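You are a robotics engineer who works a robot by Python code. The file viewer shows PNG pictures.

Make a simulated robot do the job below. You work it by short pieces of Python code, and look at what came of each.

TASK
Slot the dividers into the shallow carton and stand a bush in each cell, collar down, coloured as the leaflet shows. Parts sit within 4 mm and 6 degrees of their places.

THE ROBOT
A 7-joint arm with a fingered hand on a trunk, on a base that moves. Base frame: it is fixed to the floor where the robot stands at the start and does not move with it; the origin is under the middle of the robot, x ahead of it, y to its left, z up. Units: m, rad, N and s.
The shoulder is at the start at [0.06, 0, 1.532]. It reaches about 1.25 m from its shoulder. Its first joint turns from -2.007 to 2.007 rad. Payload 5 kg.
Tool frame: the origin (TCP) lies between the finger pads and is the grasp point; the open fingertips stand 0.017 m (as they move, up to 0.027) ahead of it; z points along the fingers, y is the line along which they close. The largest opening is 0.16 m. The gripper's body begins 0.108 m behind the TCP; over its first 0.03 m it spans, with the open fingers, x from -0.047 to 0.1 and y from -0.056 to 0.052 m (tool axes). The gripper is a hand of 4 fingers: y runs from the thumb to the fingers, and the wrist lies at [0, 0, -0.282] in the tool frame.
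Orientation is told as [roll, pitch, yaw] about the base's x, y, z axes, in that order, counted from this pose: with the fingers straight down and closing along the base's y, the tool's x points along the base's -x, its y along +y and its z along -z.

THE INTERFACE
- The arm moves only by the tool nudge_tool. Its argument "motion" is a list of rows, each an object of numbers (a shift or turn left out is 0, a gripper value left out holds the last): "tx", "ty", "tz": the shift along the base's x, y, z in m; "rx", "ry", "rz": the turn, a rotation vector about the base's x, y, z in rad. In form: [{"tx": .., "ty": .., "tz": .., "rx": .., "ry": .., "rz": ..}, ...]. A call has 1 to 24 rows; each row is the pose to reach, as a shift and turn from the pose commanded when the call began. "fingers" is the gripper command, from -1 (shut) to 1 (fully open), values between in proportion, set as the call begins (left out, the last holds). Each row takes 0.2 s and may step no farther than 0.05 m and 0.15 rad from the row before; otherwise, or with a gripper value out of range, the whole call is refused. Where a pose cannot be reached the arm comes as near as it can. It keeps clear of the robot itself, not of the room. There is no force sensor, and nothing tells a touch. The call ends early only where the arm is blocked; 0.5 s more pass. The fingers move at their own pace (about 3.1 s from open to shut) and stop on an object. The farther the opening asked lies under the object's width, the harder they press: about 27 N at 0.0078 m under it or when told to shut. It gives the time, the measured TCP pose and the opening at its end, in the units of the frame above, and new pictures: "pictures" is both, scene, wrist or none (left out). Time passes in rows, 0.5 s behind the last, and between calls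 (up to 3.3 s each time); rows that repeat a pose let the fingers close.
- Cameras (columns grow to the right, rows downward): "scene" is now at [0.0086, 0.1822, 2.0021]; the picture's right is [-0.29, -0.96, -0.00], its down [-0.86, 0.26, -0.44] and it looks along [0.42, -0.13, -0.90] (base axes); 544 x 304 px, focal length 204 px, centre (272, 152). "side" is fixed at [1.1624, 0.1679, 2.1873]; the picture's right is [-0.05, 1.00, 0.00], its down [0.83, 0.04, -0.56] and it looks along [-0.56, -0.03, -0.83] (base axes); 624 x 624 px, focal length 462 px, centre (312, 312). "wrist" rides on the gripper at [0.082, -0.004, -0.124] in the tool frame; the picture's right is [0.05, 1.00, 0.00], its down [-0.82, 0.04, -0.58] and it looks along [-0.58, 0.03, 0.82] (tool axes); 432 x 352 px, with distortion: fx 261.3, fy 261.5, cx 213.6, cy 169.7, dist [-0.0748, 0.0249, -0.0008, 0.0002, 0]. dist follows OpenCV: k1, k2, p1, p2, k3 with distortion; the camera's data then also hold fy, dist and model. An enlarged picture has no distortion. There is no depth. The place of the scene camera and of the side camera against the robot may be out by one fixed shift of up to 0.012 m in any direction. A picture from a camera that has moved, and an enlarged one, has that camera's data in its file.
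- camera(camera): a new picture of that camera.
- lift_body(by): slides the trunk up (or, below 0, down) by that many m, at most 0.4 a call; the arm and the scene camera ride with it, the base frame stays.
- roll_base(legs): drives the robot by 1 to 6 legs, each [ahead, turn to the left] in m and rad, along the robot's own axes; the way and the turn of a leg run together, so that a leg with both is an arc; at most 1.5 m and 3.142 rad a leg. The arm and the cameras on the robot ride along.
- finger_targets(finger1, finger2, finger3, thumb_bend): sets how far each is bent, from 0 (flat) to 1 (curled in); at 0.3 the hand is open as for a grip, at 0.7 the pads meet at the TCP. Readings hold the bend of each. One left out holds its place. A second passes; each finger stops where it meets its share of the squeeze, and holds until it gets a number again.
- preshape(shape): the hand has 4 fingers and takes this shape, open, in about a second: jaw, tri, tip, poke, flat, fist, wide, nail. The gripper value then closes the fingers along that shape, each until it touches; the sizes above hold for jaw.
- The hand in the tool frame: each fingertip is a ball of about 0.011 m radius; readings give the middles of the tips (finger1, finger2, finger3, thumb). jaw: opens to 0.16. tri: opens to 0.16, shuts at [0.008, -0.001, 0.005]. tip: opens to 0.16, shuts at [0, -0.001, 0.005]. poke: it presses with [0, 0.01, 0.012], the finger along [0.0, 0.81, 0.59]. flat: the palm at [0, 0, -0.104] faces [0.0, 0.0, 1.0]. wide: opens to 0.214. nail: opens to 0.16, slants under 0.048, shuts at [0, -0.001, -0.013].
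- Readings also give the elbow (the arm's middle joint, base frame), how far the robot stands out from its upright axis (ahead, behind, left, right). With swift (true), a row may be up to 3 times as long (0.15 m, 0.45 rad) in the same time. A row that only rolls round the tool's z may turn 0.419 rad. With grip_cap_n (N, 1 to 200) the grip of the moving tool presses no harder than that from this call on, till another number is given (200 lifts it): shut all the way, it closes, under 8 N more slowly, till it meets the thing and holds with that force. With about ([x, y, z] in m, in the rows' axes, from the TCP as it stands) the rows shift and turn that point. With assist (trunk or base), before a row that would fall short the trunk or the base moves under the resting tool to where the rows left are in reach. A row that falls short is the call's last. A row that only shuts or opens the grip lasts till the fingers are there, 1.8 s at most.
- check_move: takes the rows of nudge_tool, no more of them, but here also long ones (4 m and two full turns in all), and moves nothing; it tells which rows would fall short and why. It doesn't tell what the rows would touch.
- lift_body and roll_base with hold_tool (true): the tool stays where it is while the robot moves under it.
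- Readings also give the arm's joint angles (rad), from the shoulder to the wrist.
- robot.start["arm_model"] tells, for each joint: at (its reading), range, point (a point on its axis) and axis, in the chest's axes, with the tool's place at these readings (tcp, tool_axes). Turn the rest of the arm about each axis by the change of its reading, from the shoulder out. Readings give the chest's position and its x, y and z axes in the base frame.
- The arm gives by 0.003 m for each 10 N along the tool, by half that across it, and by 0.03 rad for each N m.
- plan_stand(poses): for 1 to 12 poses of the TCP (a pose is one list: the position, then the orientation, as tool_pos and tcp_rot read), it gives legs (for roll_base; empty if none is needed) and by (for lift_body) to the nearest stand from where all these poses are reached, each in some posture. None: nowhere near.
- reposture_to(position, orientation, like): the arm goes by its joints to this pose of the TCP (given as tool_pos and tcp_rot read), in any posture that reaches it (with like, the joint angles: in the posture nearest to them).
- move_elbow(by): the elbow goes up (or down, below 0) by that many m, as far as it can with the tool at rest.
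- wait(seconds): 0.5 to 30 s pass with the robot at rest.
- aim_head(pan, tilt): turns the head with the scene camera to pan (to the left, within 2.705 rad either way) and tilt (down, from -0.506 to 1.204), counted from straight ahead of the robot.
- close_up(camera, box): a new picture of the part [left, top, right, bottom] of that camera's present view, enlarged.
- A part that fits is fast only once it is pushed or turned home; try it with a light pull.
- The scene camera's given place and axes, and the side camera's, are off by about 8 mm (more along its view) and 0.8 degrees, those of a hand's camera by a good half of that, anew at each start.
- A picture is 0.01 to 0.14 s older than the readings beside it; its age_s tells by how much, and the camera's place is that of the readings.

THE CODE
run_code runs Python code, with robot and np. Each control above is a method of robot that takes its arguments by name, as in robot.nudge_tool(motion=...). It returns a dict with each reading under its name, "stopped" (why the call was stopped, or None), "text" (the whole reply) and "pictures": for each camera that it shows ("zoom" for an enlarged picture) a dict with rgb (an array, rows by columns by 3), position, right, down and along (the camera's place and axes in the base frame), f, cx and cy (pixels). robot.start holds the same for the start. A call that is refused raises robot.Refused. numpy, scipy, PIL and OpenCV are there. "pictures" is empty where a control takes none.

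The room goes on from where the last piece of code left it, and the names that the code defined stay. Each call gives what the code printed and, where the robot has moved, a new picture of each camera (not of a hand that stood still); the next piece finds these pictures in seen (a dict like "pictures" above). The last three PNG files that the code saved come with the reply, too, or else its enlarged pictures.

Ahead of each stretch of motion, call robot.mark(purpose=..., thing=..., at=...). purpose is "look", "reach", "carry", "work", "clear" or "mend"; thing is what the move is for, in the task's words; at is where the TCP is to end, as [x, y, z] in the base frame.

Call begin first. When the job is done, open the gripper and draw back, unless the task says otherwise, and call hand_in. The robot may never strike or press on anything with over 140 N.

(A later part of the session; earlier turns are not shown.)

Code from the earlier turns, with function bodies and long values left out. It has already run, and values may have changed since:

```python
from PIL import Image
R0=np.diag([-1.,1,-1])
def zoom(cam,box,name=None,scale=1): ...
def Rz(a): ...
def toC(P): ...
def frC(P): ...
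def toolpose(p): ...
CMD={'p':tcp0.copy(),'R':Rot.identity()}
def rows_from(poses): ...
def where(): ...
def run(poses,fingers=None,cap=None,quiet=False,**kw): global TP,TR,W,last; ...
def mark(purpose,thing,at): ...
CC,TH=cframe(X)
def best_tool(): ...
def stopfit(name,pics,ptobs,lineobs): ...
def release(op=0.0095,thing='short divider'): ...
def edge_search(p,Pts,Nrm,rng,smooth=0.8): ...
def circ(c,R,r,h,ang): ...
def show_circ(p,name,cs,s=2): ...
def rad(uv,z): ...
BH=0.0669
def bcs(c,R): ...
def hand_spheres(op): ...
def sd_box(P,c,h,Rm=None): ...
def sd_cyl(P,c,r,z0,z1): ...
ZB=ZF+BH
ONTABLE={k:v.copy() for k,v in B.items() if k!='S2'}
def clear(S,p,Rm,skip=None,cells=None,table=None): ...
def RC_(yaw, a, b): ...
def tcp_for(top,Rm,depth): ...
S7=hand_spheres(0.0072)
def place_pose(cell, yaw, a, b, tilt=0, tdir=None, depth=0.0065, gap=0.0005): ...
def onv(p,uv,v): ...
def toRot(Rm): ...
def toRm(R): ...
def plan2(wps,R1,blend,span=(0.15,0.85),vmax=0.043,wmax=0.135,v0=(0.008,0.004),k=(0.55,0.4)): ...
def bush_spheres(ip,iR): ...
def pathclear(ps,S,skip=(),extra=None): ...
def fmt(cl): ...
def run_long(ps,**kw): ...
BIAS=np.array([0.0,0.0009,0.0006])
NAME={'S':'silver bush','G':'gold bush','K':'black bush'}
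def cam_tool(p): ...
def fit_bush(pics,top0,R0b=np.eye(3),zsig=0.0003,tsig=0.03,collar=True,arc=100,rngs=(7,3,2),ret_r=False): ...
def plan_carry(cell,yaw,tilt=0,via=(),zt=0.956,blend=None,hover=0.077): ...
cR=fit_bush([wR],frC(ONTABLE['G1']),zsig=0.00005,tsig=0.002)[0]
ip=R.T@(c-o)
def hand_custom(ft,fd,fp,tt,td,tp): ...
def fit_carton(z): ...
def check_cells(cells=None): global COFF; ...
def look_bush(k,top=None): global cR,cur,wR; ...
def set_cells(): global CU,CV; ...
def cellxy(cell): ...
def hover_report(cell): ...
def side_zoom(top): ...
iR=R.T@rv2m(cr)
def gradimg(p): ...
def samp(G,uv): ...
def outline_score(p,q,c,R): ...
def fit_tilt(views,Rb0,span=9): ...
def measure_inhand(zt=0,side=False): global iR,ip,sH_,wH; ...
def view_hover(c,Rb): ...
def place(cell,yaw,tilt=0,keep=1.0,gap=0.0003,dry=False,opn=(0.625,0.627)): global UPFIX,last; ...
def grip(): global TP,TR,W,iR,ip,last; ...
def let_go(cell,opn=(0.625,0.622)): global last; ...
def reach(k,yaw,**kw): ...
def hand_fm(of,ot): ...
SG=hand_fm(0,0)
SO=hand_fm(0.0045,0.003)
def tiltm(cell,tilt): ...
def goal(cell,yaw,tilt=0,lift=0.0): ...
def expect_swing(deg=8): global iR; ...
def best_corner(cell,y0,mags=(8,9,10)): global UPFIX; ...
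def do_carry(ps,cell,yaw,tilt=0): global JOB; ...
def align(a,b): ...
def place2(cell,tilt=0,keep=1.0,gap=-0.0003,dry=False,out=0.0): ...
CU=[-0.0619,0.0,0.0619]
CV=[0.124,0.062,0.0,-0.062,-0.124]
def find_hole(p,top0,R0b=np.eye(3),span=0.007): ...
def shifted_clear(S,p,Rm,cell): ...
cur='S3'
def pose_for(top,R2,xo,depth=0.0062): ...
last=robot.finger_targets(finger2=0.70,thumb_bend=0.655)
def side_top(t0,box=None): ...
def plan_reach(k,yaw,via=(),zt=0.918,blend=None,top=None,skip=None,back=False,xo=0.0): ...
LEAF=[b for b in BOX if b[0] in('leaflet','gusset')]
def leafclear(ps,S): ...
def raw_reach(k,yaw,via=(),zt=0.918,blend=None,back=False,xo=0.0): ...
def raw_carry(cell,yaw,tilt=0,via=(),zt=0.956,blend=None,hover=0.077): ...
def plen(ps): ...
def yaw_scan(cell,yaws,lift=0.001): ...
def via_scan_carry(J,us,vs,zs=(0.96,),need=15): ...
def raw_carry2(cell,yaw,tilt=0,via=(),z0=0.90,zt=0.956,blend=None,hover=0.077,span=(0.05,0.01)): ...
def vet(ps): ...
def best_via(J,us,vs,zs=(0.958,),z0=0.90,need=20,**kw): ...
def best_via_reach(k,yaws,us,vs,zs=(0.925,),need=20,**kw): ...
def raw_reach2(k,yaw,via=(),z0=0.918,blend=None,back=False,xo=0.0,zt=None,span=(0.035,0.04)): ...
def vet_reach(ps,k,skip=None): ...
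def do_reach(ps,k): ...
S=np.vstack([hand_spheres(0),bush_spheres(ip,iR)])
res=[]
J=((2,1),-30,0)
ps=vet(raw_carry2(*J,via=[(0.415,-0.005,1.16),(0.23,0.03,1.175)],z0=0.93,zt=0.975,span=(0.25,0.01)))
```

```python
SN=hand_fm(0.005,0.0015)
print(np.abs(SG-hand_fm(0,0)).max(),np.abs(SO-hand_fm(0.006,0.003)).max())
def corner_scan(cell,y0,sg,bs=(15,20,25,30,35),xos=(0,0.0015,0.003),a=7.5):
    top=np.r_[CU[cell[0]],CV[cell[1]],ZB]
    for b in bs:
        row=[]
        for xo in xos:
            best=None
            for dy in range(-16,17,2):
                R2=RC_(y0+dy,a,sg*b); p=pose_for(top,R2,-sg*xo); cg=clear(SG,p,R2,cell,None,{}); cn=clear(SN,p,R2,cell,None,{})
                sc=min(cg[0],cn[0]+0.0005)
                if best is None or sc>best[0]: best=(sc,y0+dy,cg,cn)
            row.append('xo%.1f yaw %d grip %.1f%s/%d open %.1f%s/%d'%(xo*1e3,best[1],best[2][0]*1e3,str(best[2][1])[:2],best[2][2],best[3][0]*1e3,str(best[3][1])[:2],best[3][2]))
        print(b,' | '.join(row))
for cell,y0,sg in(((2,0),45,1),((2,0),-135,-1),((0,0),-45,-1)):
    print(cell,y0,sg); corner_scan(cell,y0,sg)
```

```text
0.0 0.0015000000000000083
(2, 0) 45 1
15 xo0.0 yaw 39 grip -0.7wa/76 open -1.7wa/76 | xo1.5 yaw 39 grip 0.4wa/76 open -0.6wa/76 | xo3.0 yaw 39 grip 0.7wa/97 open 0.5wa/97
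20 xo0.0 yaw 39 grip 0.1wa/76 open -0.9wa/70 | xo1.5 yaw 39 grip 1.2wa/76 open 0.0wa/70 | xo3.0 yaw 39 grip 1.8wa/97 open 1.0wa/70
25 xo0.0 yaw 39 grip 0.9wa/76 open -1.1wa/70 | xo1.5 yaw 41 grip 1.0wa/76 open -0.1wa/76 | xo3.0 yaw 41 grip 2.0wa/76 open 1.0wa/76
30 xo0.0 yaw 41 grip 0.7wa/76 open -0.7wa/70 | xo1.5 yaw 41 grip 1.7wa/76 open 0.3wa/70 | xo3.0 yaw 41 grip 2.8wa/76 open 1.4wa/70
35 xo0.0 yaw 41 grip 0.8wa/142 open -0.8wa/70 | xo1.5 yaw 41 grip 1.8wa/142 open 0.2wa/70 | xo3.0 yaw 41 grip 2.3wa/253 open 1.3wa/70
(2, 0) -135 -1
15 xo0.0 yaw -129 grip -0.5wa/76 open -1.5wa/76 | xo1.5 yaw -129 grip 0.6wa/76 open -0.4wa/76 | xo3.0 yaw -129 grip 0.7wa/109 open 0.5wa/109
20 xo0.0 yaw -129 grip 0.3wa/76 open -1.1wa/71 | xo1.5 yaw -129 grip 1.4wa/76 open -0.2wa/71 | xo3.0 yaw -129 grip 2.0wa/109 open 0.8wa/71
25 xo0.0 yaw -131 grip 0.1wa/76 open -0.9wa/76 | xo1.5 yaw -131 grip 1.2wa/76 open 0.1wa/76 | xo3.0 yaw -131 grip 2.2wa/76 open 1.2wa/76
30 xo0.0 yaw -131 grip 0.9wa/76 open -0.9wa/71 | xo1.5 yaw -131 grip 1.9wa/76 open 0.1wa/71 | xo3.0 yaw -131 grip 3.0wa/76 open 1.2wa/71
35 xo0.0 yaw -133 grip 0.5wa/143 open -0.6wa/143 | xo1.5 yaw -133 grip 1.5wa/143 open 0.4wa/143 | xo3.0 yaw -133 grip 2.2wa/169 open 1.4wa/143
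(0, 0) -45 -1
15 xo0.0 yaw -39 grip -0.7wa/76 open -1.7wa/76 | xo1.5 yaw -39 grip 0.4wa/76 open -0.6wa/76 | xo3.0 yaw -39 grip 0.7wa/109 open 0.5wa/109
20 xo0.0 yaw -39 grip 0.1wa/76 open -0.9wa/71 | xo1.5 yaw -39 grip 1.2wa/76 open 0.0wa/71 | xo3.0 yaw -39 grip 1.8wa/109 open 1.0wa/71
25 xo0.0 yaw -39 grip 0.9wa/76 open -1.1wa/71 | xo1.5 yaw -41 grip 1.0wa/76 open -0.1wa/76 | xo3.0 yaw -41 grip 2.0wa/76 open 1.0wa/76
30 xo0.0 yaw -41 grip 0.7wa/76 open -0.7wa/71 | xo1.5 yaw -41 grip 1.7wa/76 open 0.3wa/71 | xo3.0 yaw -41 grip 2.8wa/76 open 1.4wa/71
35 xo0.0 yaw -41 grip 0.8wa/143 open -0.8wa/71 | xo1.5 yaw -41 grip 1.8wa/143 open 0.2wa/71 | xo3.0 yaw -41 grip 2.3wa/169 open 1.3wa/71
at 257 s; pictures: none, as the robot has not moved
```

```python
def lc_pose(p,Rm,S=S7):
    P=p+S[:,:3]@Rm.T; return min((sd_box(P,c_,h_,R_)-S[:,3]).min() for n_,c_,h_,R_ in LEAF)
def reachable(pC,Rm):
    return robot.check_move(motion=rows_from([(frC(pC+[0,0,0.25]),toRot(Rm)),(frC(pC),toRot(Rm))]))['text'].split('\n')[0][:150]
for cell,yaw,b in(((2,0),40,24),((2,0),-130,-24),((0,0),-40,-24)):
    top=np.r_[CU[cell[0]],CV[cell[1]],ZB]; R2=RC_(yaw,7.5,b); p=pose_for(top,R2,-np.sign(b)*0.003); print(cell,yaw,b,'leaflet %.0f'%(lc_pose(p,R2)*1e3),reachable(p,R2))
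for k in('K4','S5','G4','G5'):
  for b in(24,-24,0):
    row=[]
    for yaw in(-135,-120,-105,-90,-75,-60,-45,-30):
        R2=RC_(yaw,5,b); p=pose_for(ONTABLE[k],R2,0); c_=min((clear(S7,p+[0,0,dz],R2,k) for dz in(0,0.03,0.06)),key=lambda t:t[0]); row.append('%d:%.0f%s'%(yaw,c_[0]*1e3,str(c_[1])[:2]))
    print(k,b,' '.join(row))
```

```text
(2, 0) 40 24 leaflet 74 every row is in reach
(2, 0) -130 -24 leaflet 31 would fall short: row 1, 2 (row 1: joint 4 at its end (1 is at the shoulder); short by 0.037 m and 0.244 rad; another posture of the arm reaches the l
(0, 0) -40 -24 leaflet 113 every row is in reach
K4 24 -135:28G5 -120:36gu -105:29gu -90:25gu -75:3le -60:-18le -45:-33le -30:-42le
K4 -24 -135:-33le -120:-18le -105:3le -90:26le -75:37le -60:49le -45:49ta -30:49G5
K4 0 -135:20le -120:18le -105:20le -90:26le -75:20le -60:18le -45:5le -30:-6le
S5 24 -135:-15le -120:-3le -105:10G4 -90:22G4 -75:28G4 -60:34le -45:26le -30:20le
S5 -24 -135:-15le -120:-17le -105:-18le -90:-16le -75:-16le -60:-22le -45:-18le -30:-22le
S5 0 -135:-15le -120:-16le -105:-6le -90:13le -75:20G4 -60:26le -45:15le -30:11le
G4 24 -135:30G5 -120:33G5 -105:42S5 -90:35S5 -75:27S5 -60:26S5 -45:8le -30:-3le
G4 -24 -135:-24le -120:-23le -105:-22le -90:-33le -75:-46le -60:-39le -45:-24le -30:-24le
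G4 0 -135:-2le -120:-1le -105:-8le -90:-13le -75:-14le -60:-12le -45:-19le -30:-22le
G5 24 -135:49ta -120:40le -105:28le -90:17le -75:3le -60:-15le -45:-38le -30:-47le
G5 -24 -135:-40le -120:-26le -105:-5le -90:11gu -75:19gu -60:27gu -45:38K4 -30:25K4
G5 0 -135:12le -120:10le -105:12le -90:17le -75:12le -60:10le -45:-3le -30:-14le
at 257 s; pictures: scene, wrist, side
```

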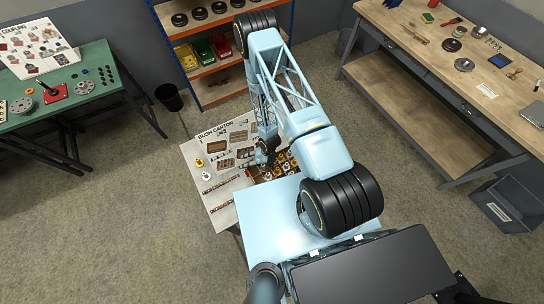

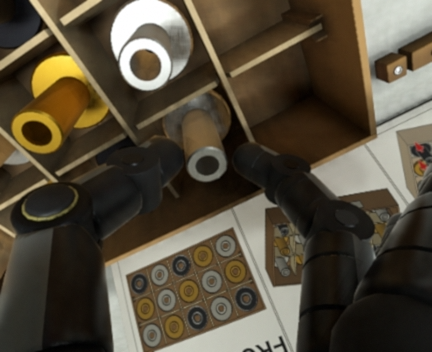

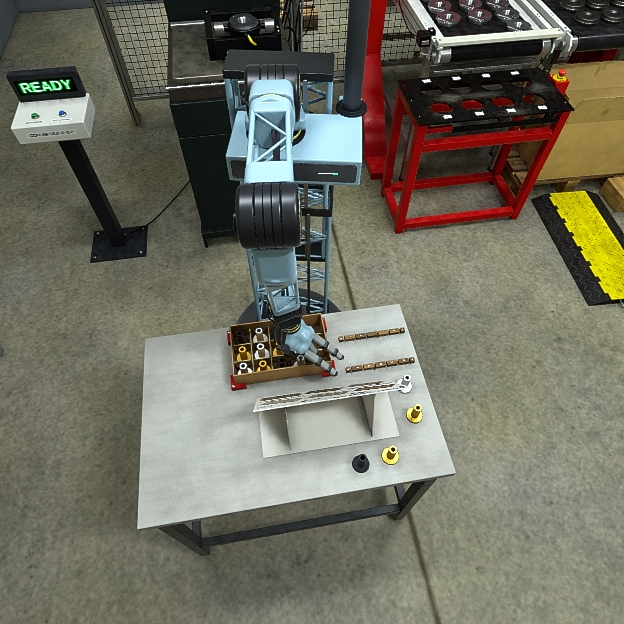

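```python
AB=(5,22)
for yaw in (-105,-98,-92):
    R2=RC_(yaw,*AB); print(yaw,reachable(pose_for(ONTABLE['K4'],R2,0),R2)); res=[]
    for u1 in (0.18,0.22):
        for z1 in (1.11,1.125):
            for u2 in (0.41,0.425,0.44):
              for sp in (0.04,0.2):
                ps=raw_reach2('K4',yaw,via=[(u1,0.11,z1),(u2,0.185,z1)],span=(0.035,sp)); res.append((round(leafclear(ps,S7)*1000),round(float(plen(ps)),3),len(ps),u1,z1,u2,sp))
    print(yaw,sorted([r for r in res if r[0]>=20],key=lambda r:r[1])[:3],max(res))
```

```text
-105 every row is in reach
-105 [(21, 0.721, 22, 0.18, 1.11, 0.41, 0.04), (23, 0.721, 22, 0.18, 1.11, 0.41, 0.2), (25, 0.733, 23, 0.18, 1.11, 0.425, 0.04)] (29, 0.774, 24, 0.18, 1.125, 0.44, 0.2)
-98 every row is in reach
-98 [(21, 0.721, 22, 0.18, 1.11, 0.41, 0.2), (24, 0.733, 23, 0.18, 1.11, 0.425, 0.04), (24, 0.733, 23, 0.18, 1.11, 0.425, 0.2)] (25, 0.774, 24, 0.18, 1.125, 0.44, 0.2)
-92 every row is in reach
-92 [(20, 0.721, 22, 0.18, 1.11, 0.41, 0.2), (24, 0.733, 23, 0.18, 1.11, 0.425, 0.04), (24, 0.733, 23, 0.18, 1.11, 0.425, 0.2)] (25, 0.774, 24, 0.18, 1.125, 0.44, 0.2)
at 257 s; pictures: scene, wrist, side
```

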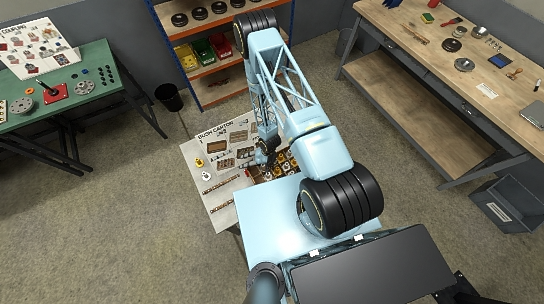

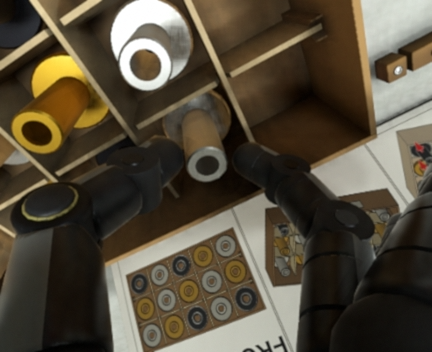

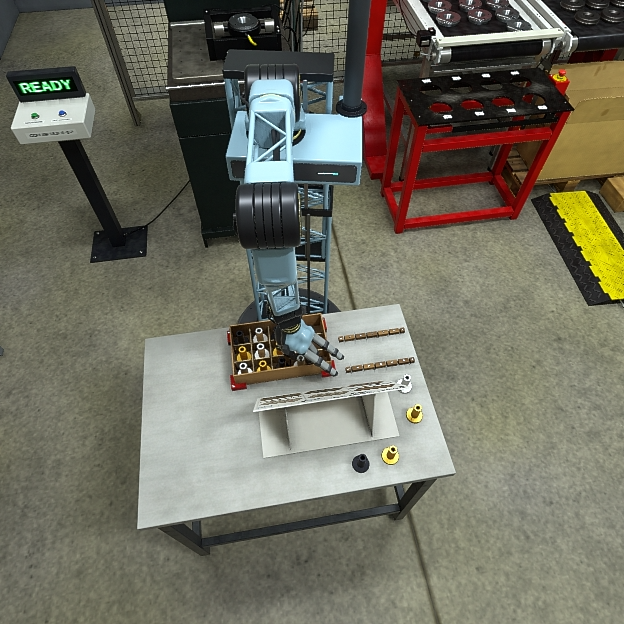

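```python
def raw_reach3(gC,Rm,via=(),z0=0.918,blend=None,back=False,zt=0.926,span=(0.035,0.04)):
    g=frC(gC-BIAS); up=np.r_[CMD['p'][:2],z0]
    if back: zax=CMD['R'].as_matrix()@R0[:,2]; up=CMD['p']+zax*(z0-CMD['p'][2])/zax[2]
    wps=[up]+[frC(v) for v in via]+[np.r_[g[:2],zt],g]
    blend=blend or [(0.022,0.03)]+[(0.08,0.08)]*len(via)+[(0.04,0.022)]
    return plan2(wps,toRot(Rm),blend,span=span,v0=(0.009,0.004))
R2=RC_(-98,*AB); gC=pose_for(ONTABLE['K4'],R2,0,0.0068)
ps=vet_reach(raw_reach3(gC,R2,via=[(0.18,0.11,1.115),(0.422,0.187,1.115)],span=(0.035,0.15)),'K4'); do_reach(ps,'K4')
o,R=toolpose(wR); tm=(np.array(last['fingertips'][1])+np.array(last['fingertips'][3]))/2
def pinch_report():
    o,R=toolpose(wR); m=o+R@np.array([0,-0.0003,0.007]); e=np.cross(R[:,1],[0,0,1.]); e/=np.linalg.norm(e); e*=np.sign(e@R[:,0]); yh=R[:,1]*[1,1,0]; yh/=np.linalg.norm(yh)
    print('stem relative to the pinch: toward camera %.1f mm, toward finger %.1f mm, depth %.1f mm'%((cR-m)@e*1e3,(cR-m)@yh*1e3,(cR-m)[2]*1e3))
pinch_report()
```

```text
23 rows; clearance mm: 3wa 7wa 30 49 43 37 31 35 44 31 33 29 36 50 32 26 35 31 31 31 28 26 25
every row is in reach
tool [0.4076 0.1926 0.8646] cmd [0.4089 0.1901 0.8643] bush [0.4082 0.1858 0.8652] was [0.4089 0.1884 0.8652] score 1.74 fit 0.23 pinch offset (tool) [-0.0034  0.0004  0.0032]
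[-0.0003, 0.0252, 0.0076] [-0.0001, -0.0276, 0.0038] q [-0.867, 1.66, -0.628, 1.063, 0.468, 0.684, 0.354]
carton moved mm,mm,deg [ 1.12 -0.18 -0.06]
cell offsets mm (u,v): {(1, 3): ([-0.9, -0.1], 0.0), (0, 3): ([-0.6, 0.7], 0.1), (1, 4): ([0.4, 1.8], 0.1), (0, 4): ([-0.6, -2.3], 0.1), (2, 4): ([-0.1, -0.0], 0.3), (0, 2): ([0.9, -0.1], 0.3), (2, 3): ([1.6, 0.6], 0.0), (2, 2): ([0.1, 0.7], 0.1), (1, 1): ([0.4, 1.2], 0.3), (1, 2): ([0.8, -0.3], 0.3), (2, 1): ([0.8, 0.1], 0.1)}
stem relative to the pinch: toward camera -3.4 mm, toward finger 0.6 mm, depth 6.7 mm
at 262 s; pictures: scene, wrist, side, a.png
```

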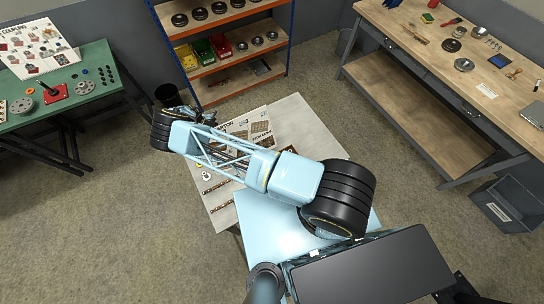

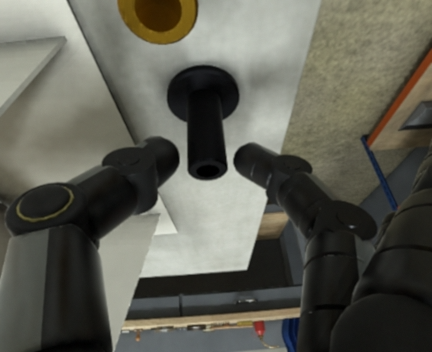

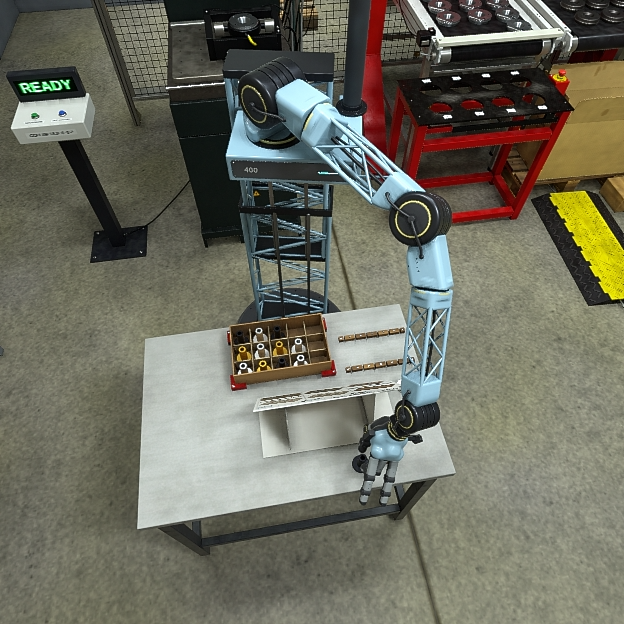

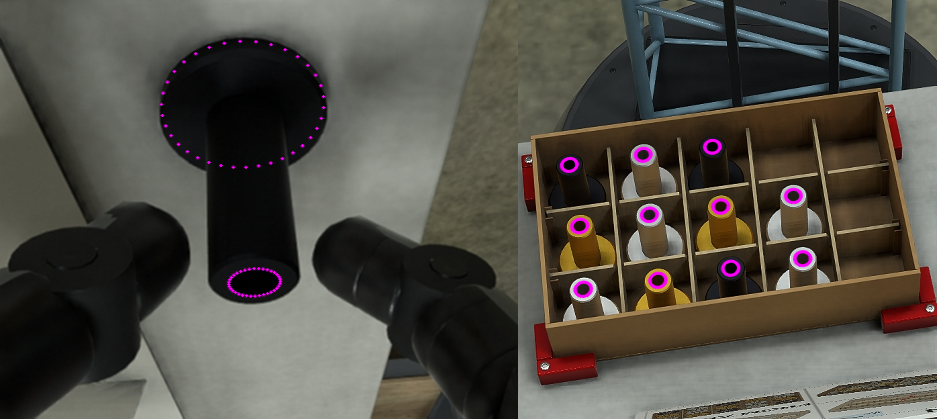

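```python
c,Rb=grip(); expect_swing(); UPFIX=1.0
tab={k:v for k,v in ONTABLE.items() if k!=cur}
for tilt in (0,(3,0),(5,0)):
    row=[]
    for yaw in (34,37,40,43,46):
        pC,Rm=goal((2,0),yaw,tilt,0.0005); row.append('%d: %.1f/%.1f'%(yaw,clear(SG,pC,Rm,(2,0),None,tab)[0]*1e3,clear(SN,pC,Rm,(2,0),None,tab)[0]*1e3))
    print(tilt,row)
J=((2,0),40,0); S=np.vstack([hand_spheres(0),bush_spheres(ip,iR)]); res=[]
for u1 in (0.405,0.42):
  for z1 in (1.15,1.17):
    for u2 in (0.20,0.24):
        for z2 in (1.16,1.18):
          for sp in (0.2,0.27,0.33):
            ps=raw_carry2(*J,via=[(u1,0.185,z1),(u2,0.15,z2)],z0=0.93,zt=0.975,span=(sp,0.03)); res.append((round(leafclear(ps,S)*1000),round(float(plen(ps)),3),len(ps),u1,z1,u2,z2,sp))
print(sorted([r for r in res if r[0]>=20],key=lambda r:r[1])[:6],max(res))
```

```text
grip: tips [-0.0001, 0.0178, 0.0099] [0.0, -0.0225, 0.0048] bend [0.0, 0.65, 0.0, 0.65] in hand [-0.0047 -0.0009  0.0015] tilt deg [-0.5  0.5] score 0.79
0 ['34: 1.7/-2.1', '37: 2.0/-1.3', '40: 1.3/-0.4', '43: 0.1/-0.9', '46: -1.3/-2.4']
(3, 0) ['34: -0.0/-0.2', '37: 0.4/0.3', '40: 2.7/1.7', '43: 2.9/1.8', '46: 1.5/0.3']
(5, 0) ['34: -0.3/-0.5', '37: -0.1/-0.3', '40: 0.4/0.6', '43: 2.9/3.2', '46: 3.3/2.1']
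[(24, 0.721, 28, 0.405, 1.15, 0.24, 1.18, 0.2), (24, 0.721, 29, 0.405, 1.15, 0.24, 1.18, 0.27), (25, 0.721, 30, 0.405, 1.15, 0.24, 1.18, 0.33), (21, 0.721, 30, 0.405, 1.17, 0.24, 1.16, 0.33), (20, 0.722, 28, 0.405, 1.17, 0.24, 1.16, 0.2), (21, 0.722, 29, 0.405, 1.17, 0.24, 1.16, 0.27)] (30, 0.763, 28, 0.42, 1.17, 0.2, 1.18, 0.2)
at 263 s; pictures: scene, wrist, side, 555_zoom.png
```

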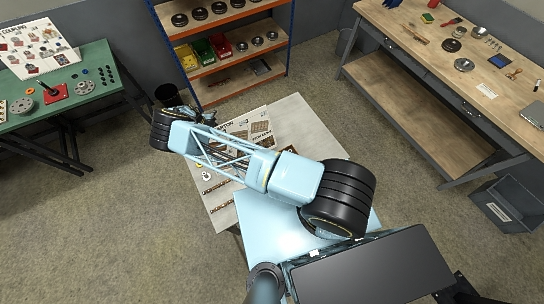

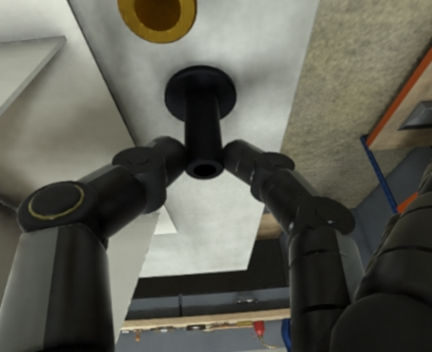

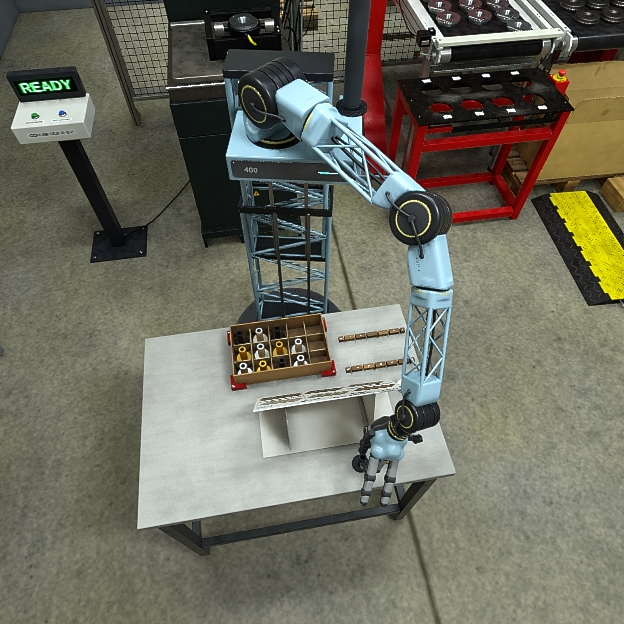

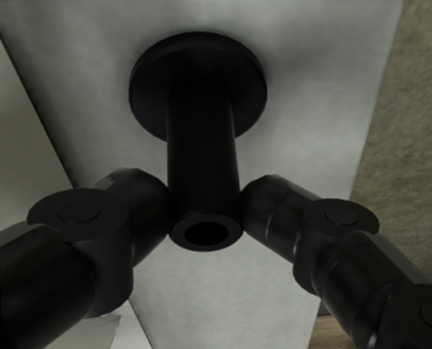

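```python
def raw_carry3(cell,yaw,tilt=0,via=(),z0=0.90,zt=0.956,blend=None,hover=0.077,span=(0.05,0.01),**kw):
    pC,Rm=goal(cell,yaw,tilt,hover); tp=frC(pC-BIAS)
    wps=[np.r_[CMD['p'][:2],z0]]+[frC(v) for v in via]+[np.r_[tp[:2],max(zt,tp[2]+0.012)],tp]
    blend=blend or [(0.022,0.03)]+[(0.08,0.08)]*len(via)+[(0.04,0.012)]
    return plan2(wps,toRot(Rm),blend,span=span,v0=(0.008,0.006),k=(0.5,0.45),**kw)
J=((2,0),43,0); res=[]
for u1 in (0.41,0.425):
  for z1 in (1.15,1.17):
    for u2 in (0.20,0.24):
        for z2 in (1.16,1.18):
          for sp in (0.08,0.12,0.16,0.2):
            ps=raw_carry3(*J,via=[(u1,0.185,z1),(u2,0.15,z2)],z0=0.93,zt=0.975,span=(sp,0.005),vmax=0.047,wmax=0.146); res.append((round(leafclear(ps,S)*1000),round(float(plen(ps)),3),len(ps),u1,z1,u2,z2,sp))
print(sorted([r for r in res if r[0]>=20],key=lambda r:(r[2],r[1]))[:6],max(res))
```

```text
[(22, 0.725, 24, 0.41, 1.15, 0.24, 1.18, 0.08), (24, 0.725, 24, 0.41, 1.15, 0.24, 1.18, 0.12), (20, 0.726, 24, 0.41, 1.17, 0.24, 1.16, 0.08), (20, 0.726, 24, 0.41, 1.17, 0.24, 1.16, 0.12), (20, 0.731, 24, 0.425, 1.15, 0.2, 1.16, 0.08), (20, 0.731, 24, 0.425, 1.15, 0.2, 1.16, 0.12)] (30, 0.767, 26, 0.425, 1.17, 0.2, 1.18, 0.2)
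at 263 s; pictures: none, as the robot has not moved
```

```python
ps=vet(raw_carry3(*J,via=[(0.41,0.185,1.15),(0.24,0.15,1.18)],z0=0.93,zt=0.975,span=(0.12,0.005),vmax=0.047,wmax=0.146))
print(robot.check_move(motion=rows_from(ps))['text'][:400])
do_carry(ps,*J)
for t in ((3,0),(4,0),(5,0)): place2((2,0),t,dry=True,gap=0.0005)
```

```text
24 rows; clearance mm: 3ta 17 30 31 26 24 43 61 43 32 30 32 30 40 55 64 70 76 83 62 40 24 12 5wa
every row is in reach
every row is in reach
fingertips at the last pose, as now bent (base frame): [[0.306, 0.181, 0.969], [0.416, 0.157, 0.94], [0.339, 0.226, 0.991], [0.45, 0.133, 0.939]]
score 0.83
in hand [-0.0037  0.      0.0004] base [0.0626 0.1271 0.8809] off mm [-0.6  3.4] tilt [-1.  -1.4] bend [0.0, 0.65, 0.0, 0.65] q [-0.469, 1.311, -0.298, 2.292, -0.799, -0.916, -1.468]
hand clearance 17 4wa 3wa 2wa 2wa 1wa open (np.float64(-0.0007848840245799488), 'wall') hand lean deg 25.7
hand clearance 17 5wa 3wa 3wa 2wa 2wa open (np.float64(0.0001332484457707197), 'wall') hand lean deg 26.7
hand clearance 17 5wa 4wa 4wa 3wa 3wa open (np.float64(0.0010456582103453224), 'wall') hand lean deg 27.8
at 268 s; pictures: scene, wrist, side, a.png
```

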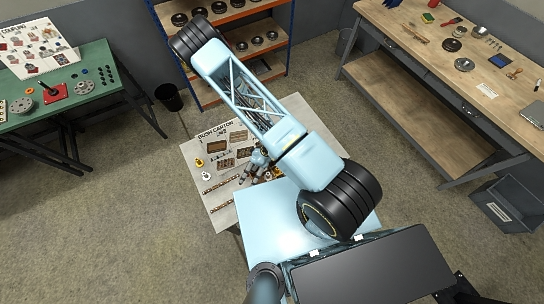

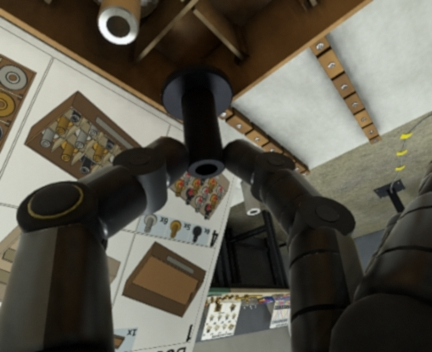

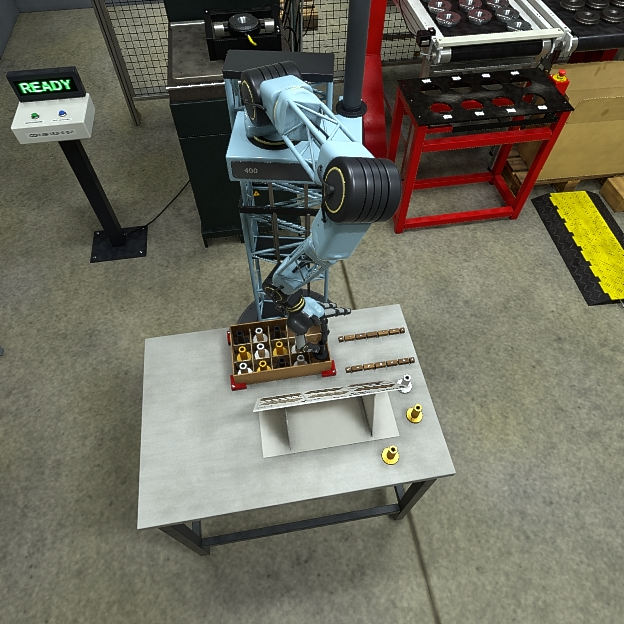

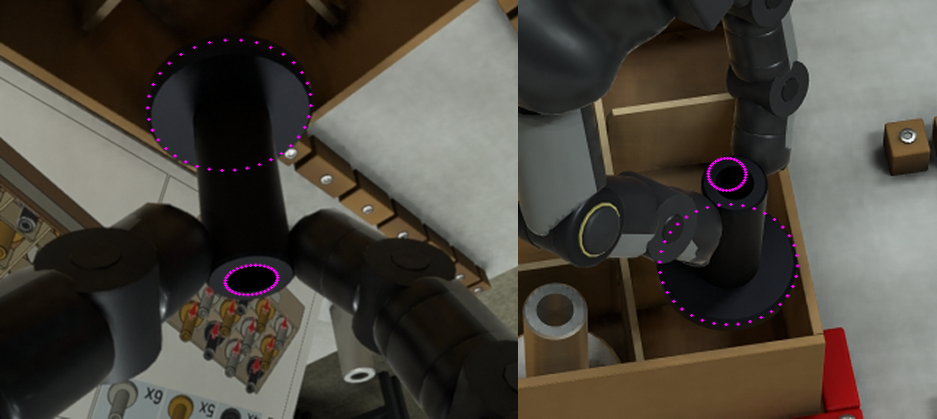

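```python
ow,Rw=toolpose(wH); cw=ow+Rw@ip; o,R=best_tool()
print('tool: wrist-derived',toC(ow),'reading',toC(np.array(last['tool_pos'])),'cmd',toC(CMD['p']))
print('top by wrist',toC(cw),' by best tool',toC(o+R@ip))
ts,s_,sY=side_top(toC(cw)); print('side top at same z',ts,s_)
cj,Rj,ql=fit_bush([wH,sY],(cw+frC(ts))/2,R0b=Rw@iR,zsig=0.002,tsig=0.001,collar=False,rngs=(4,3,2)); print('joint top',toC(cj),ql)
for views,n in(([(wH,cj,1)],'wrist'),([(sY,cj,1)],'side'),([(wH,cj,1),(sY,cj,1)],'both')):
    Rb,sc=fit_tilt(views,Rw@iR); base=toC(cj-Rb[:,2]*BH); print(n,'tilt',np.degrees(Rz(TH).T@Rb[:,2])[:2].round(1),'score %.2f'%sc,'base off',((base[:2]-cellxy((2,0)))*1e3).round(1),base[2])
a=show_circ(wH,None,bcs(cj,Rb),1.2); b=show_circ(sY,None,bcs(cj,Rb),a.shape[0]/624); Image.fromarray(np.hstack([a,b[:a.shape[0]]])).save('a.png')
```

```text
tool: wrist-derived [0.0596 0.1228 0.9476] reading [0.058  0.1233 0.946 ] cmd [0.059  0.12   0.9466]
top by wrist [0.0622 0.1252 0.9486]  by best tool [0.0615 0.1255 0.9478]
side top at same z [0.0658 0.1275 0.9486] 1.7478531430022728
joint top [0.0645 0.1277 0.9462] 0.7015317617887709
wrist tilt [ 0.2 -0. ] score 0.82 base off [1. 4.] 0.8792943683995872
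side tilt [2.2 1.4] score 0.71 base off [-1.2  2.3] 0.8793638314393925
both tilt [2.1 0.9] score 0.63 base off [-1.1  2.9] 0.8793458560393228
at 268 s; pictures: a.png
```

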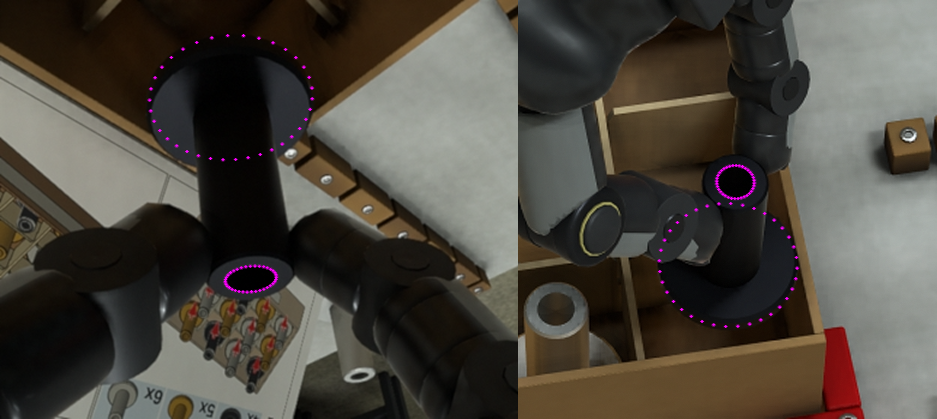

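```python
o,R=best_tool(); cc=frC([0.0647,0.1277,0.9467]); w=Rz(TH)@np.r_[np.radians([1.4,0.8]),1]; w/=np.linalg.norm(w)
ip=R.T@(cc-o); iR=R.T@align(np.array([0,0,1.]),w); print(ip); hover_report((2,0))
for t in ((2,0),(3,0),(3,10),(3,-10),(4,0)): place2((2,0),t,dry=True,gap=0.0005)
```

```text
[-0.0069 -0.0008  0.0028]
in hand [-0.0069 -0.0008  0.0028] base [0.0631 0.1268 0.8798] off mm [-0.1  3. ] tilt [1.4 0.8] bend [0.0, 0.65, 0.0, 0.65] q [-0.469, 1.311, -0.298, 2.292, -0.799, -0.916, -1.468]
hand clearance 17 5wa 4wa 4wa 4wa 4wa open (np.float64(0.001622700399492442), 'wall') hand lean deg 26.4
hand clearance 17 6wa 5wa 5wa 3(2 3(2 open (np.float64(0.0025465367669832463), 'wall') hand lean deg 27.5
hand clearance 17 5wa 5wa 4wa 3(2 3(2 open (np.float64(0.0020054383880765136), 'wall') hand lean deg 27.6
hand clearance 17 6wa 5wa 5wa 3(2 3(2 open (np.float64(0.0030142024928755135), 'wall') hand lean deg 27.3
hand clearance 18 6wa 5wa 5(2 2(2 2(2 open (np.float64(0.0024053053475198115), (2, 1)) hand lean deg 28.6
at 268 s; pictures: none, as the robot has not moved
```

```python
place2((2,0),(3,0),gap=0.0003,out=-0.0003)
z,cs=check_cells([(2,0),(2,1)]); show_circ(z,'a.png',cs,1.0)
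```

```text
hand clearance 17 6wa 5wa 5wa 3(2 2(2 open (np.float64(0.002430669481478232), 'div') hand lean deg 27.5
set down: base z 0.8058 off mm [ 0.1 -1.5] bend [0.0, 0.65, 0.0, 0.65]
released: top off mm [-0.7 -1.7] score 2.83 tips [-0.0001, 0.0251, 0.0066] [0.0005, -0.0274, 0.0051]
carton moved mm,mm,deg [ 1.24 -0.17 -0.09]
cell offsets mm (u,v): {(2, 0): ([-2.1, -2.7], 0.1), (2, 1): ([6.8, -6.8], 2.1)}
at 272 s; pictures: scene, wrist, side, b.png, a.png
```

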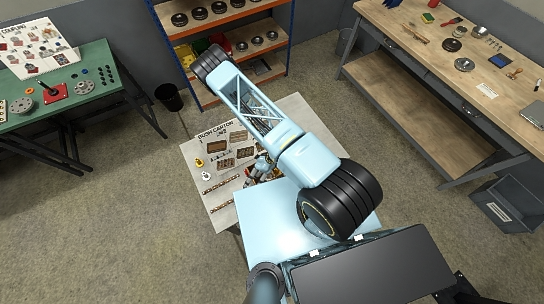

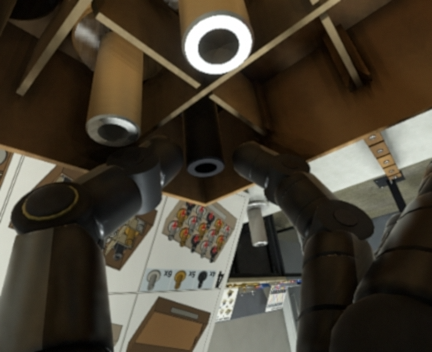

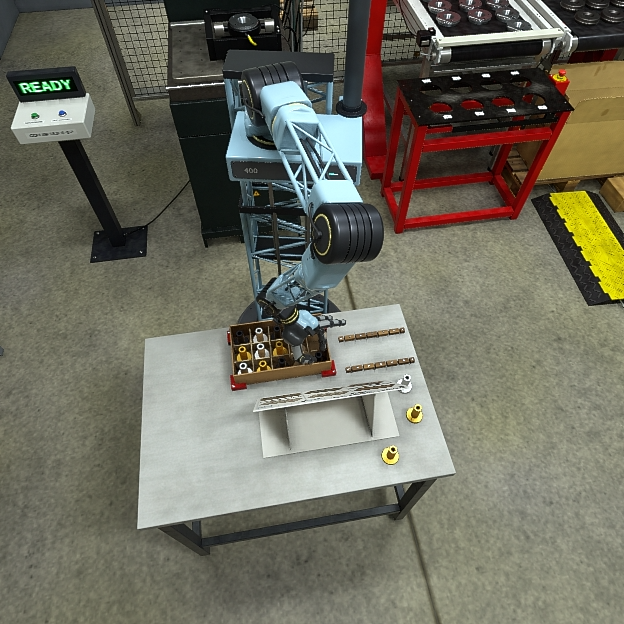

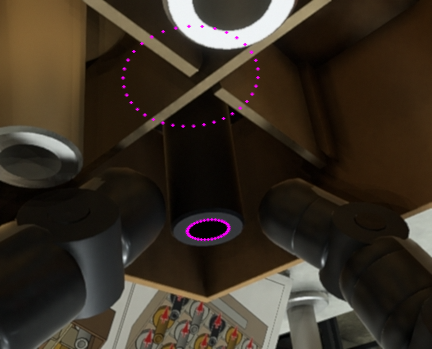

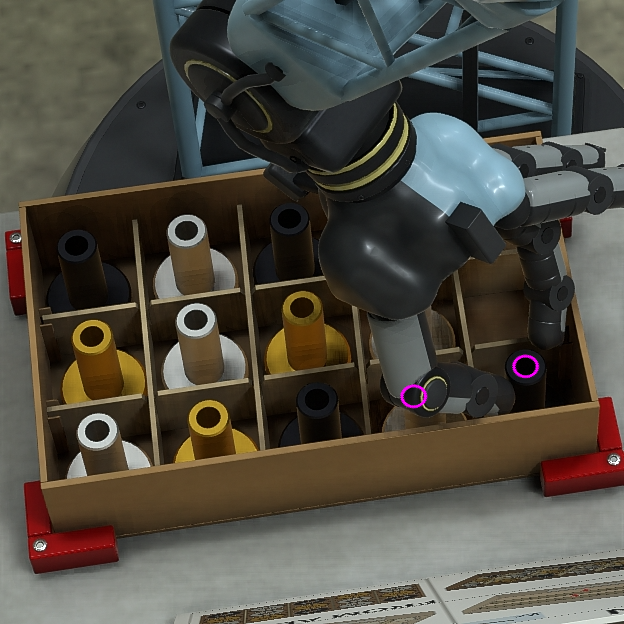

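```python
t0=np.r_[cellxy((2,0)),ZB]; ts,s_,sY=side_top(t0); print('side',((ts-t0)*1e3).round(1),s_)
wX=zoom('wrist',[120,50,300,230]); cj,_,ql=fit_bush([wX,sY],frC(ts),zsig=0.002,tsig=0.001,collar=False,rngs=(4,3,2)); print('joint',((toC(cj)-t0)*1e3).round(1),ql)
o,R=best_tool(); print('tool',toC(o),'cmd',toC(CMD['p']),'top in tool',R.T@(frC(ts)-o))
wR=wX; cR=frC(ts); pinch_report()
def bright(p,g=0.5):
    q=dict(p); q['rgb']=(255*(p['rgb']/255.)**g).astype(np.uint8); return q
a=show_circ(bright(wX),None,bcs(frC(ts),np.eye(3)),1.5); b=show_circ(bright(sY),None,bcs(frC(ts),np.eye(3)),a.shape[0]/624); Image.fromarray(np.hstack([a,b[:a.shape[0]]])).save('a.png')
Rm=Rz(TH).T@R; pC=toC(o)
for d in (0,0.5,0.75,1):
    p=pC+np.r_[-(ts-t0)[:2]*d,0]; print(d,shifted_clear(SG,p,Rm,(2,0))[:2],shifted_clear(SN,p,Rm,(2,0))[:2],shifted_clear(SO,p,Rm,(2,0))[:2])
```

```text
side [-2.1 -2.7  0. ] 1.7701620403807046
joint [-1.7 -2.7  0.7] 0.3752642068565222
tool [0.0544 0.1155 0.8716] cmd [0.0547 0.1142 0.8712] top in tool [-0.0074 -0.0011  0.0048]
stem relative to the pinch: toward camera -4.9 mm, toward finger -0.4 mm, depth 2.9 mm
0 (np.float64(0.000594110717861502), (2, 1)) (np.float64(0.0008817939335232939), (2, 1)) (np.float64(0.0013181205671064632), (2, 1))
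0.5 (np.float64(0.0022270607828843896), (2, 1)) (np.float64(0.0024675850254292156), (2, 1)) (np.float64(0.002676048804588345), 'div')
0.75 (np.float64(0.0030482633717749718), (2, 1)) (np.float64(0.0032679823076185027), (2, 1)) (np.float64(0.002888239561137077), 'wall')
1 (np.float64(0.0038716890963714284), (2, 1)) (np.float64(0.0026038722842243334), 'wall') (np.float64(0.0023752057347984894), 'wall')
at 272 s; pictures: a.png
```

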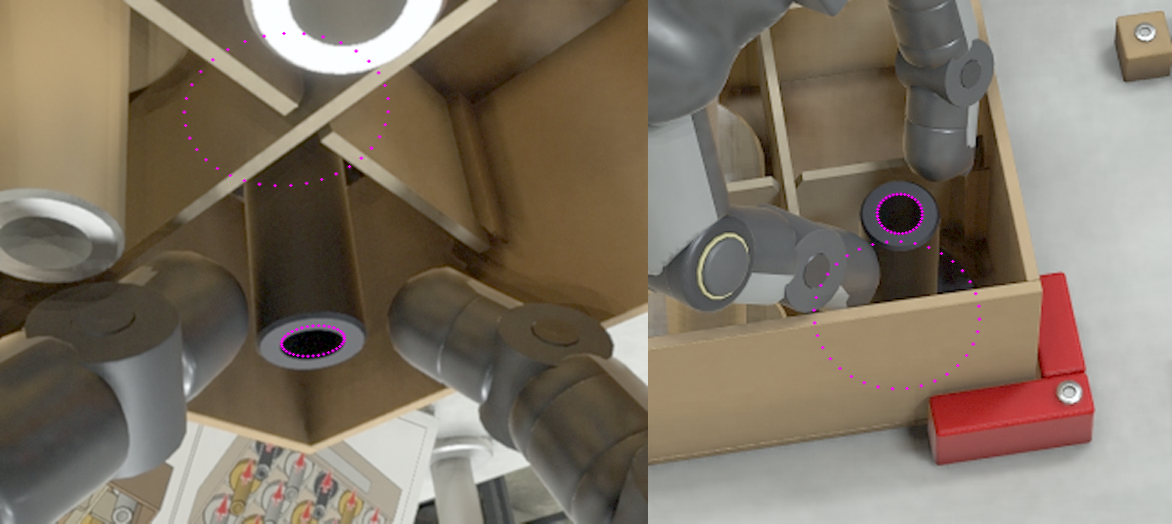

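```python
off=(ts-t0)[:2]; dirn=-off/np.linalg.norm(off)
dC=np.r_[dirn*0.0012,-0.002]
for sh in (0,0.003): 
    p=pC+dC+np.r_[dirn*sh,0]; print(sh,shifted_clear(SG,p,Rm,(2,0))[:2],shifted_clear(SN,p,Rm,(2,0))[:2],shifted_clear(SO,p,Rm,(2,0))[:2])
mark('mend',NAME['K'],CMD['p']+Rz(TH)@dC)
run([(CMD['p']+Rz(TH)@dC,CMD['R'])],quiet=True)
wR=zoom('wrist',[120,50,300,230]); pinch_report()
last=robot.finger_targets(finger1=0.0,finger2=0.70,finger3=0.0,thumb_bend=0.655); TP,TR,W=where()
print(last['fingertips'][1],last['fingertips'][3],last['bend'])
ts2,s_,sY=side_top(t0); print('side',((ts2-t0)*1e3).round(1),s_); wX=zoom('wrist',[120,50,300,230])
a=show_circ(bright(wX),None,bcs(frC(ts2),np.eye(3)),1.5); b=show_circ(bright(sY),None,bcs(frC(ts2),np.eye(3)),a.shape[0]/624); Image.fromarray(np.hstack([a,b[:a.shape[0]]])).save('a.png')
```

```text
0 (np.float64(0.0017532444793272907), (2, 1)) (np.float64(0.001498711903683763), 'div') (np.float64(0.0007192711924309796), 'div')
0.003 (np.float64(0.0018794513590129), 'wall') (np.float64(0.0016780290651323623), 'wall') (np.float64(0.0011882025904098583), 'wall')
stem relative to the pinch: toward camera -4.3 mm, toward finger -0.7 mm, depth 5.6 mm
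[-0.0002, 0.0174, 0.0081] [-0.0001, -0.0224, 0.0052] [0.0, 0.66, 0.0, 0.65]
side [-1.8 -2.7  0. ] 1.7899055996613396
at 274 s; pictures: scene, wrist, side, a.png
```

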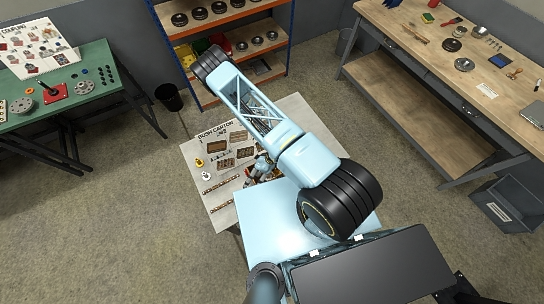

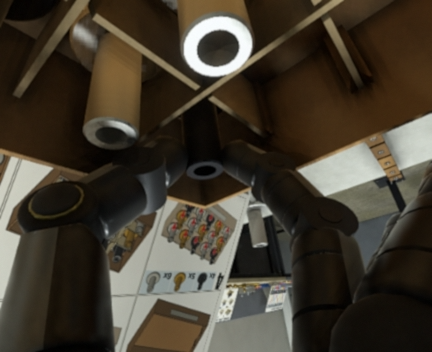

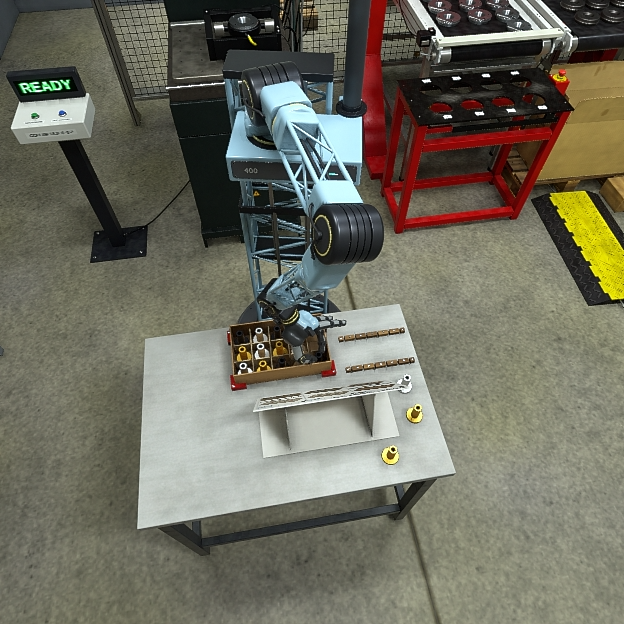

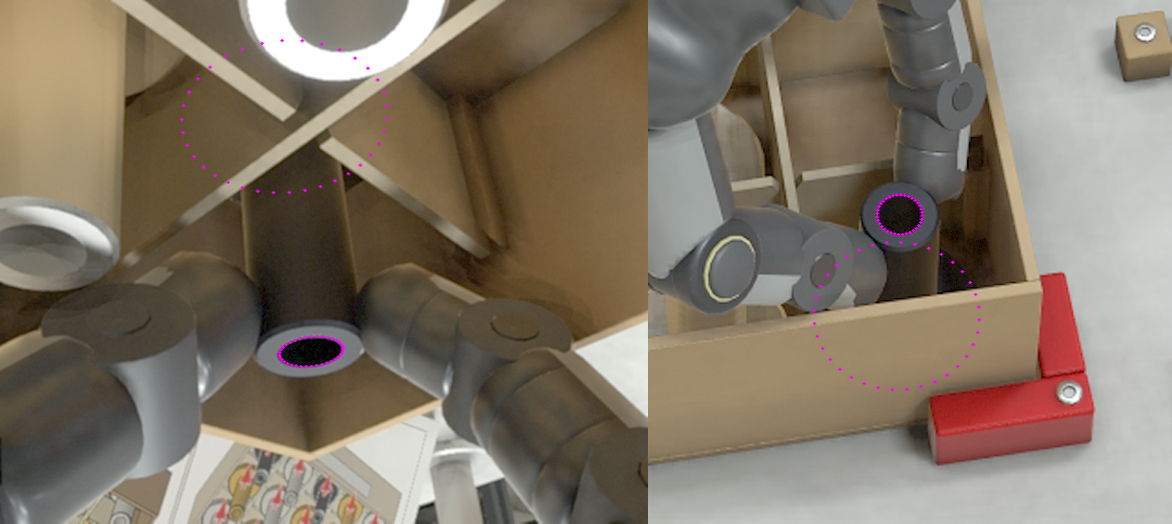

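```python
sh=Rz(TH)@np.array([0.0019,0.0028,0]); p0=CMD['p'].copy(); up=np.array([0,0,0.0022])
mark('mend',NAME['K'],p0+sh)
run([(p0+up,CMD['R']),(p0+up+sh,CMD['R']),(p0+sh+up*0.1,CMD['R'])],quiet=True)
let_go((2,0),(0.625,0.63))
ts2,s_,sY=side_top(t0); print('side',((ts2-t0)*1e3).round(1),s_); wX=zoom('wrist',[120,50,300,230])
a=show_circ(bright(wX),None,bcs(frC(ts2),np.eye(3)),1.5); b=show_circ(bright(sY),None,bcs(frC(ts2),np.eye(3)),a.shape[0]/624); Image.fromarray(np.hstack([a,b[:a.shape[0]]])).save('a.png')
```

```text
released: top off mm [-0.8  2.9] score 2.91 tips [0.0, 0.0216, 0.0088] [0.0005, -0.0244, 0.0069]
side [-1.9  2.7  0. ] 1.8374900645359264
at 276 s; pictures: scene, wrist, side, a.png
```

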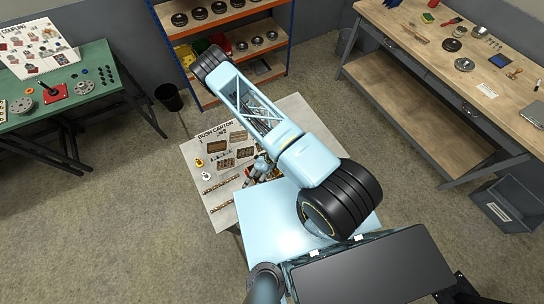

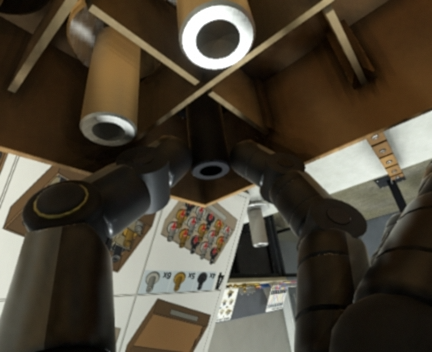

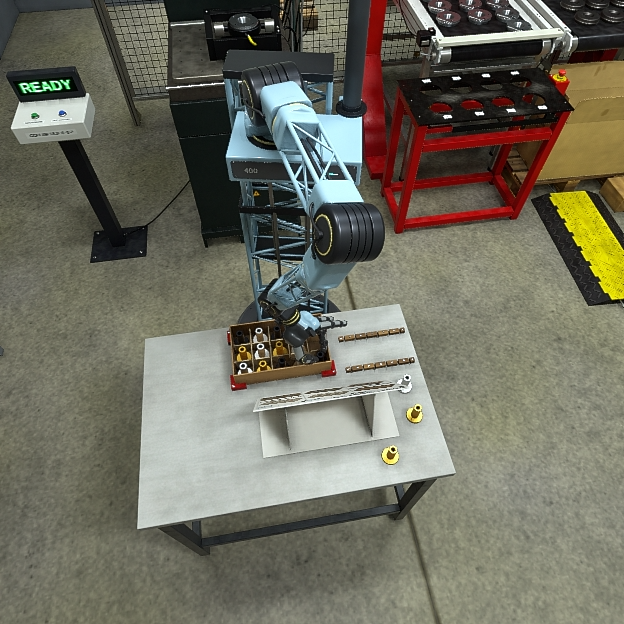

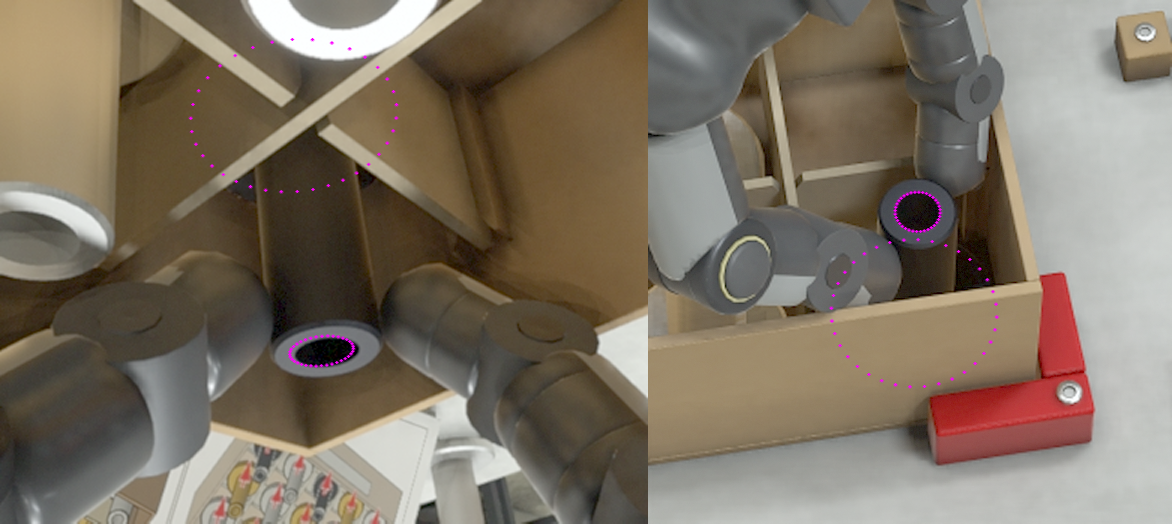

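```python
print(last['bend'],last['fingertips'])
mark('clear',NAME['K'],CMD['p']+[0,0,0.05])
last=robot.finger_targets(finger2=0.615,thumb_bend=0.616); TP,TR,W=where(); print(last['bend'],last['fingertips'][1],last['fingertips'][3])
z,cs=check_cells([(2,0)]); t0=np.r_[cellxy((2,0)),ZB]
ts2,s_,sY=side_top(t0); print('side',((ts2-t0)*1e3).round(1),s_); wX=zoom('wrist',[120,50,300,230])
a=show_circ(bright(wX),None,bcs(frC(ts2),np.eye(3)),1.5); b=show_circ(bright(sY),None,bcs(frC(ts2),np.eye(3)),a.shape[0]/624); Image.fromarray(np.hstack([a,b[:a.shape[0]]])).save('a.png')
```

```text
[0.0, 0.63, 0.0, 0.67] [[0.0298, 0.127, -0.0172], [0.0, 0.0216, 0.0088], [-0.0295, 0.1275, -0.0163], [0.0005, -0.0244, 0.0069]]
[0.0, 0.6, 0.0, 0.62] [0.0001, 0.0306, 0.0068] [0.0007, -0.0312, 0.0042]
carton moved mm,mm,deg [ 1.37 -0.16 -0.13]
cell offsets mm (u,v): {(2, 0): ([-1.8, 2.6], 0.5)}
side [-1.8  2.7  0. ] 1.8360553173765752
at 278 s; pictures: scene, wrist, side, a.png
```

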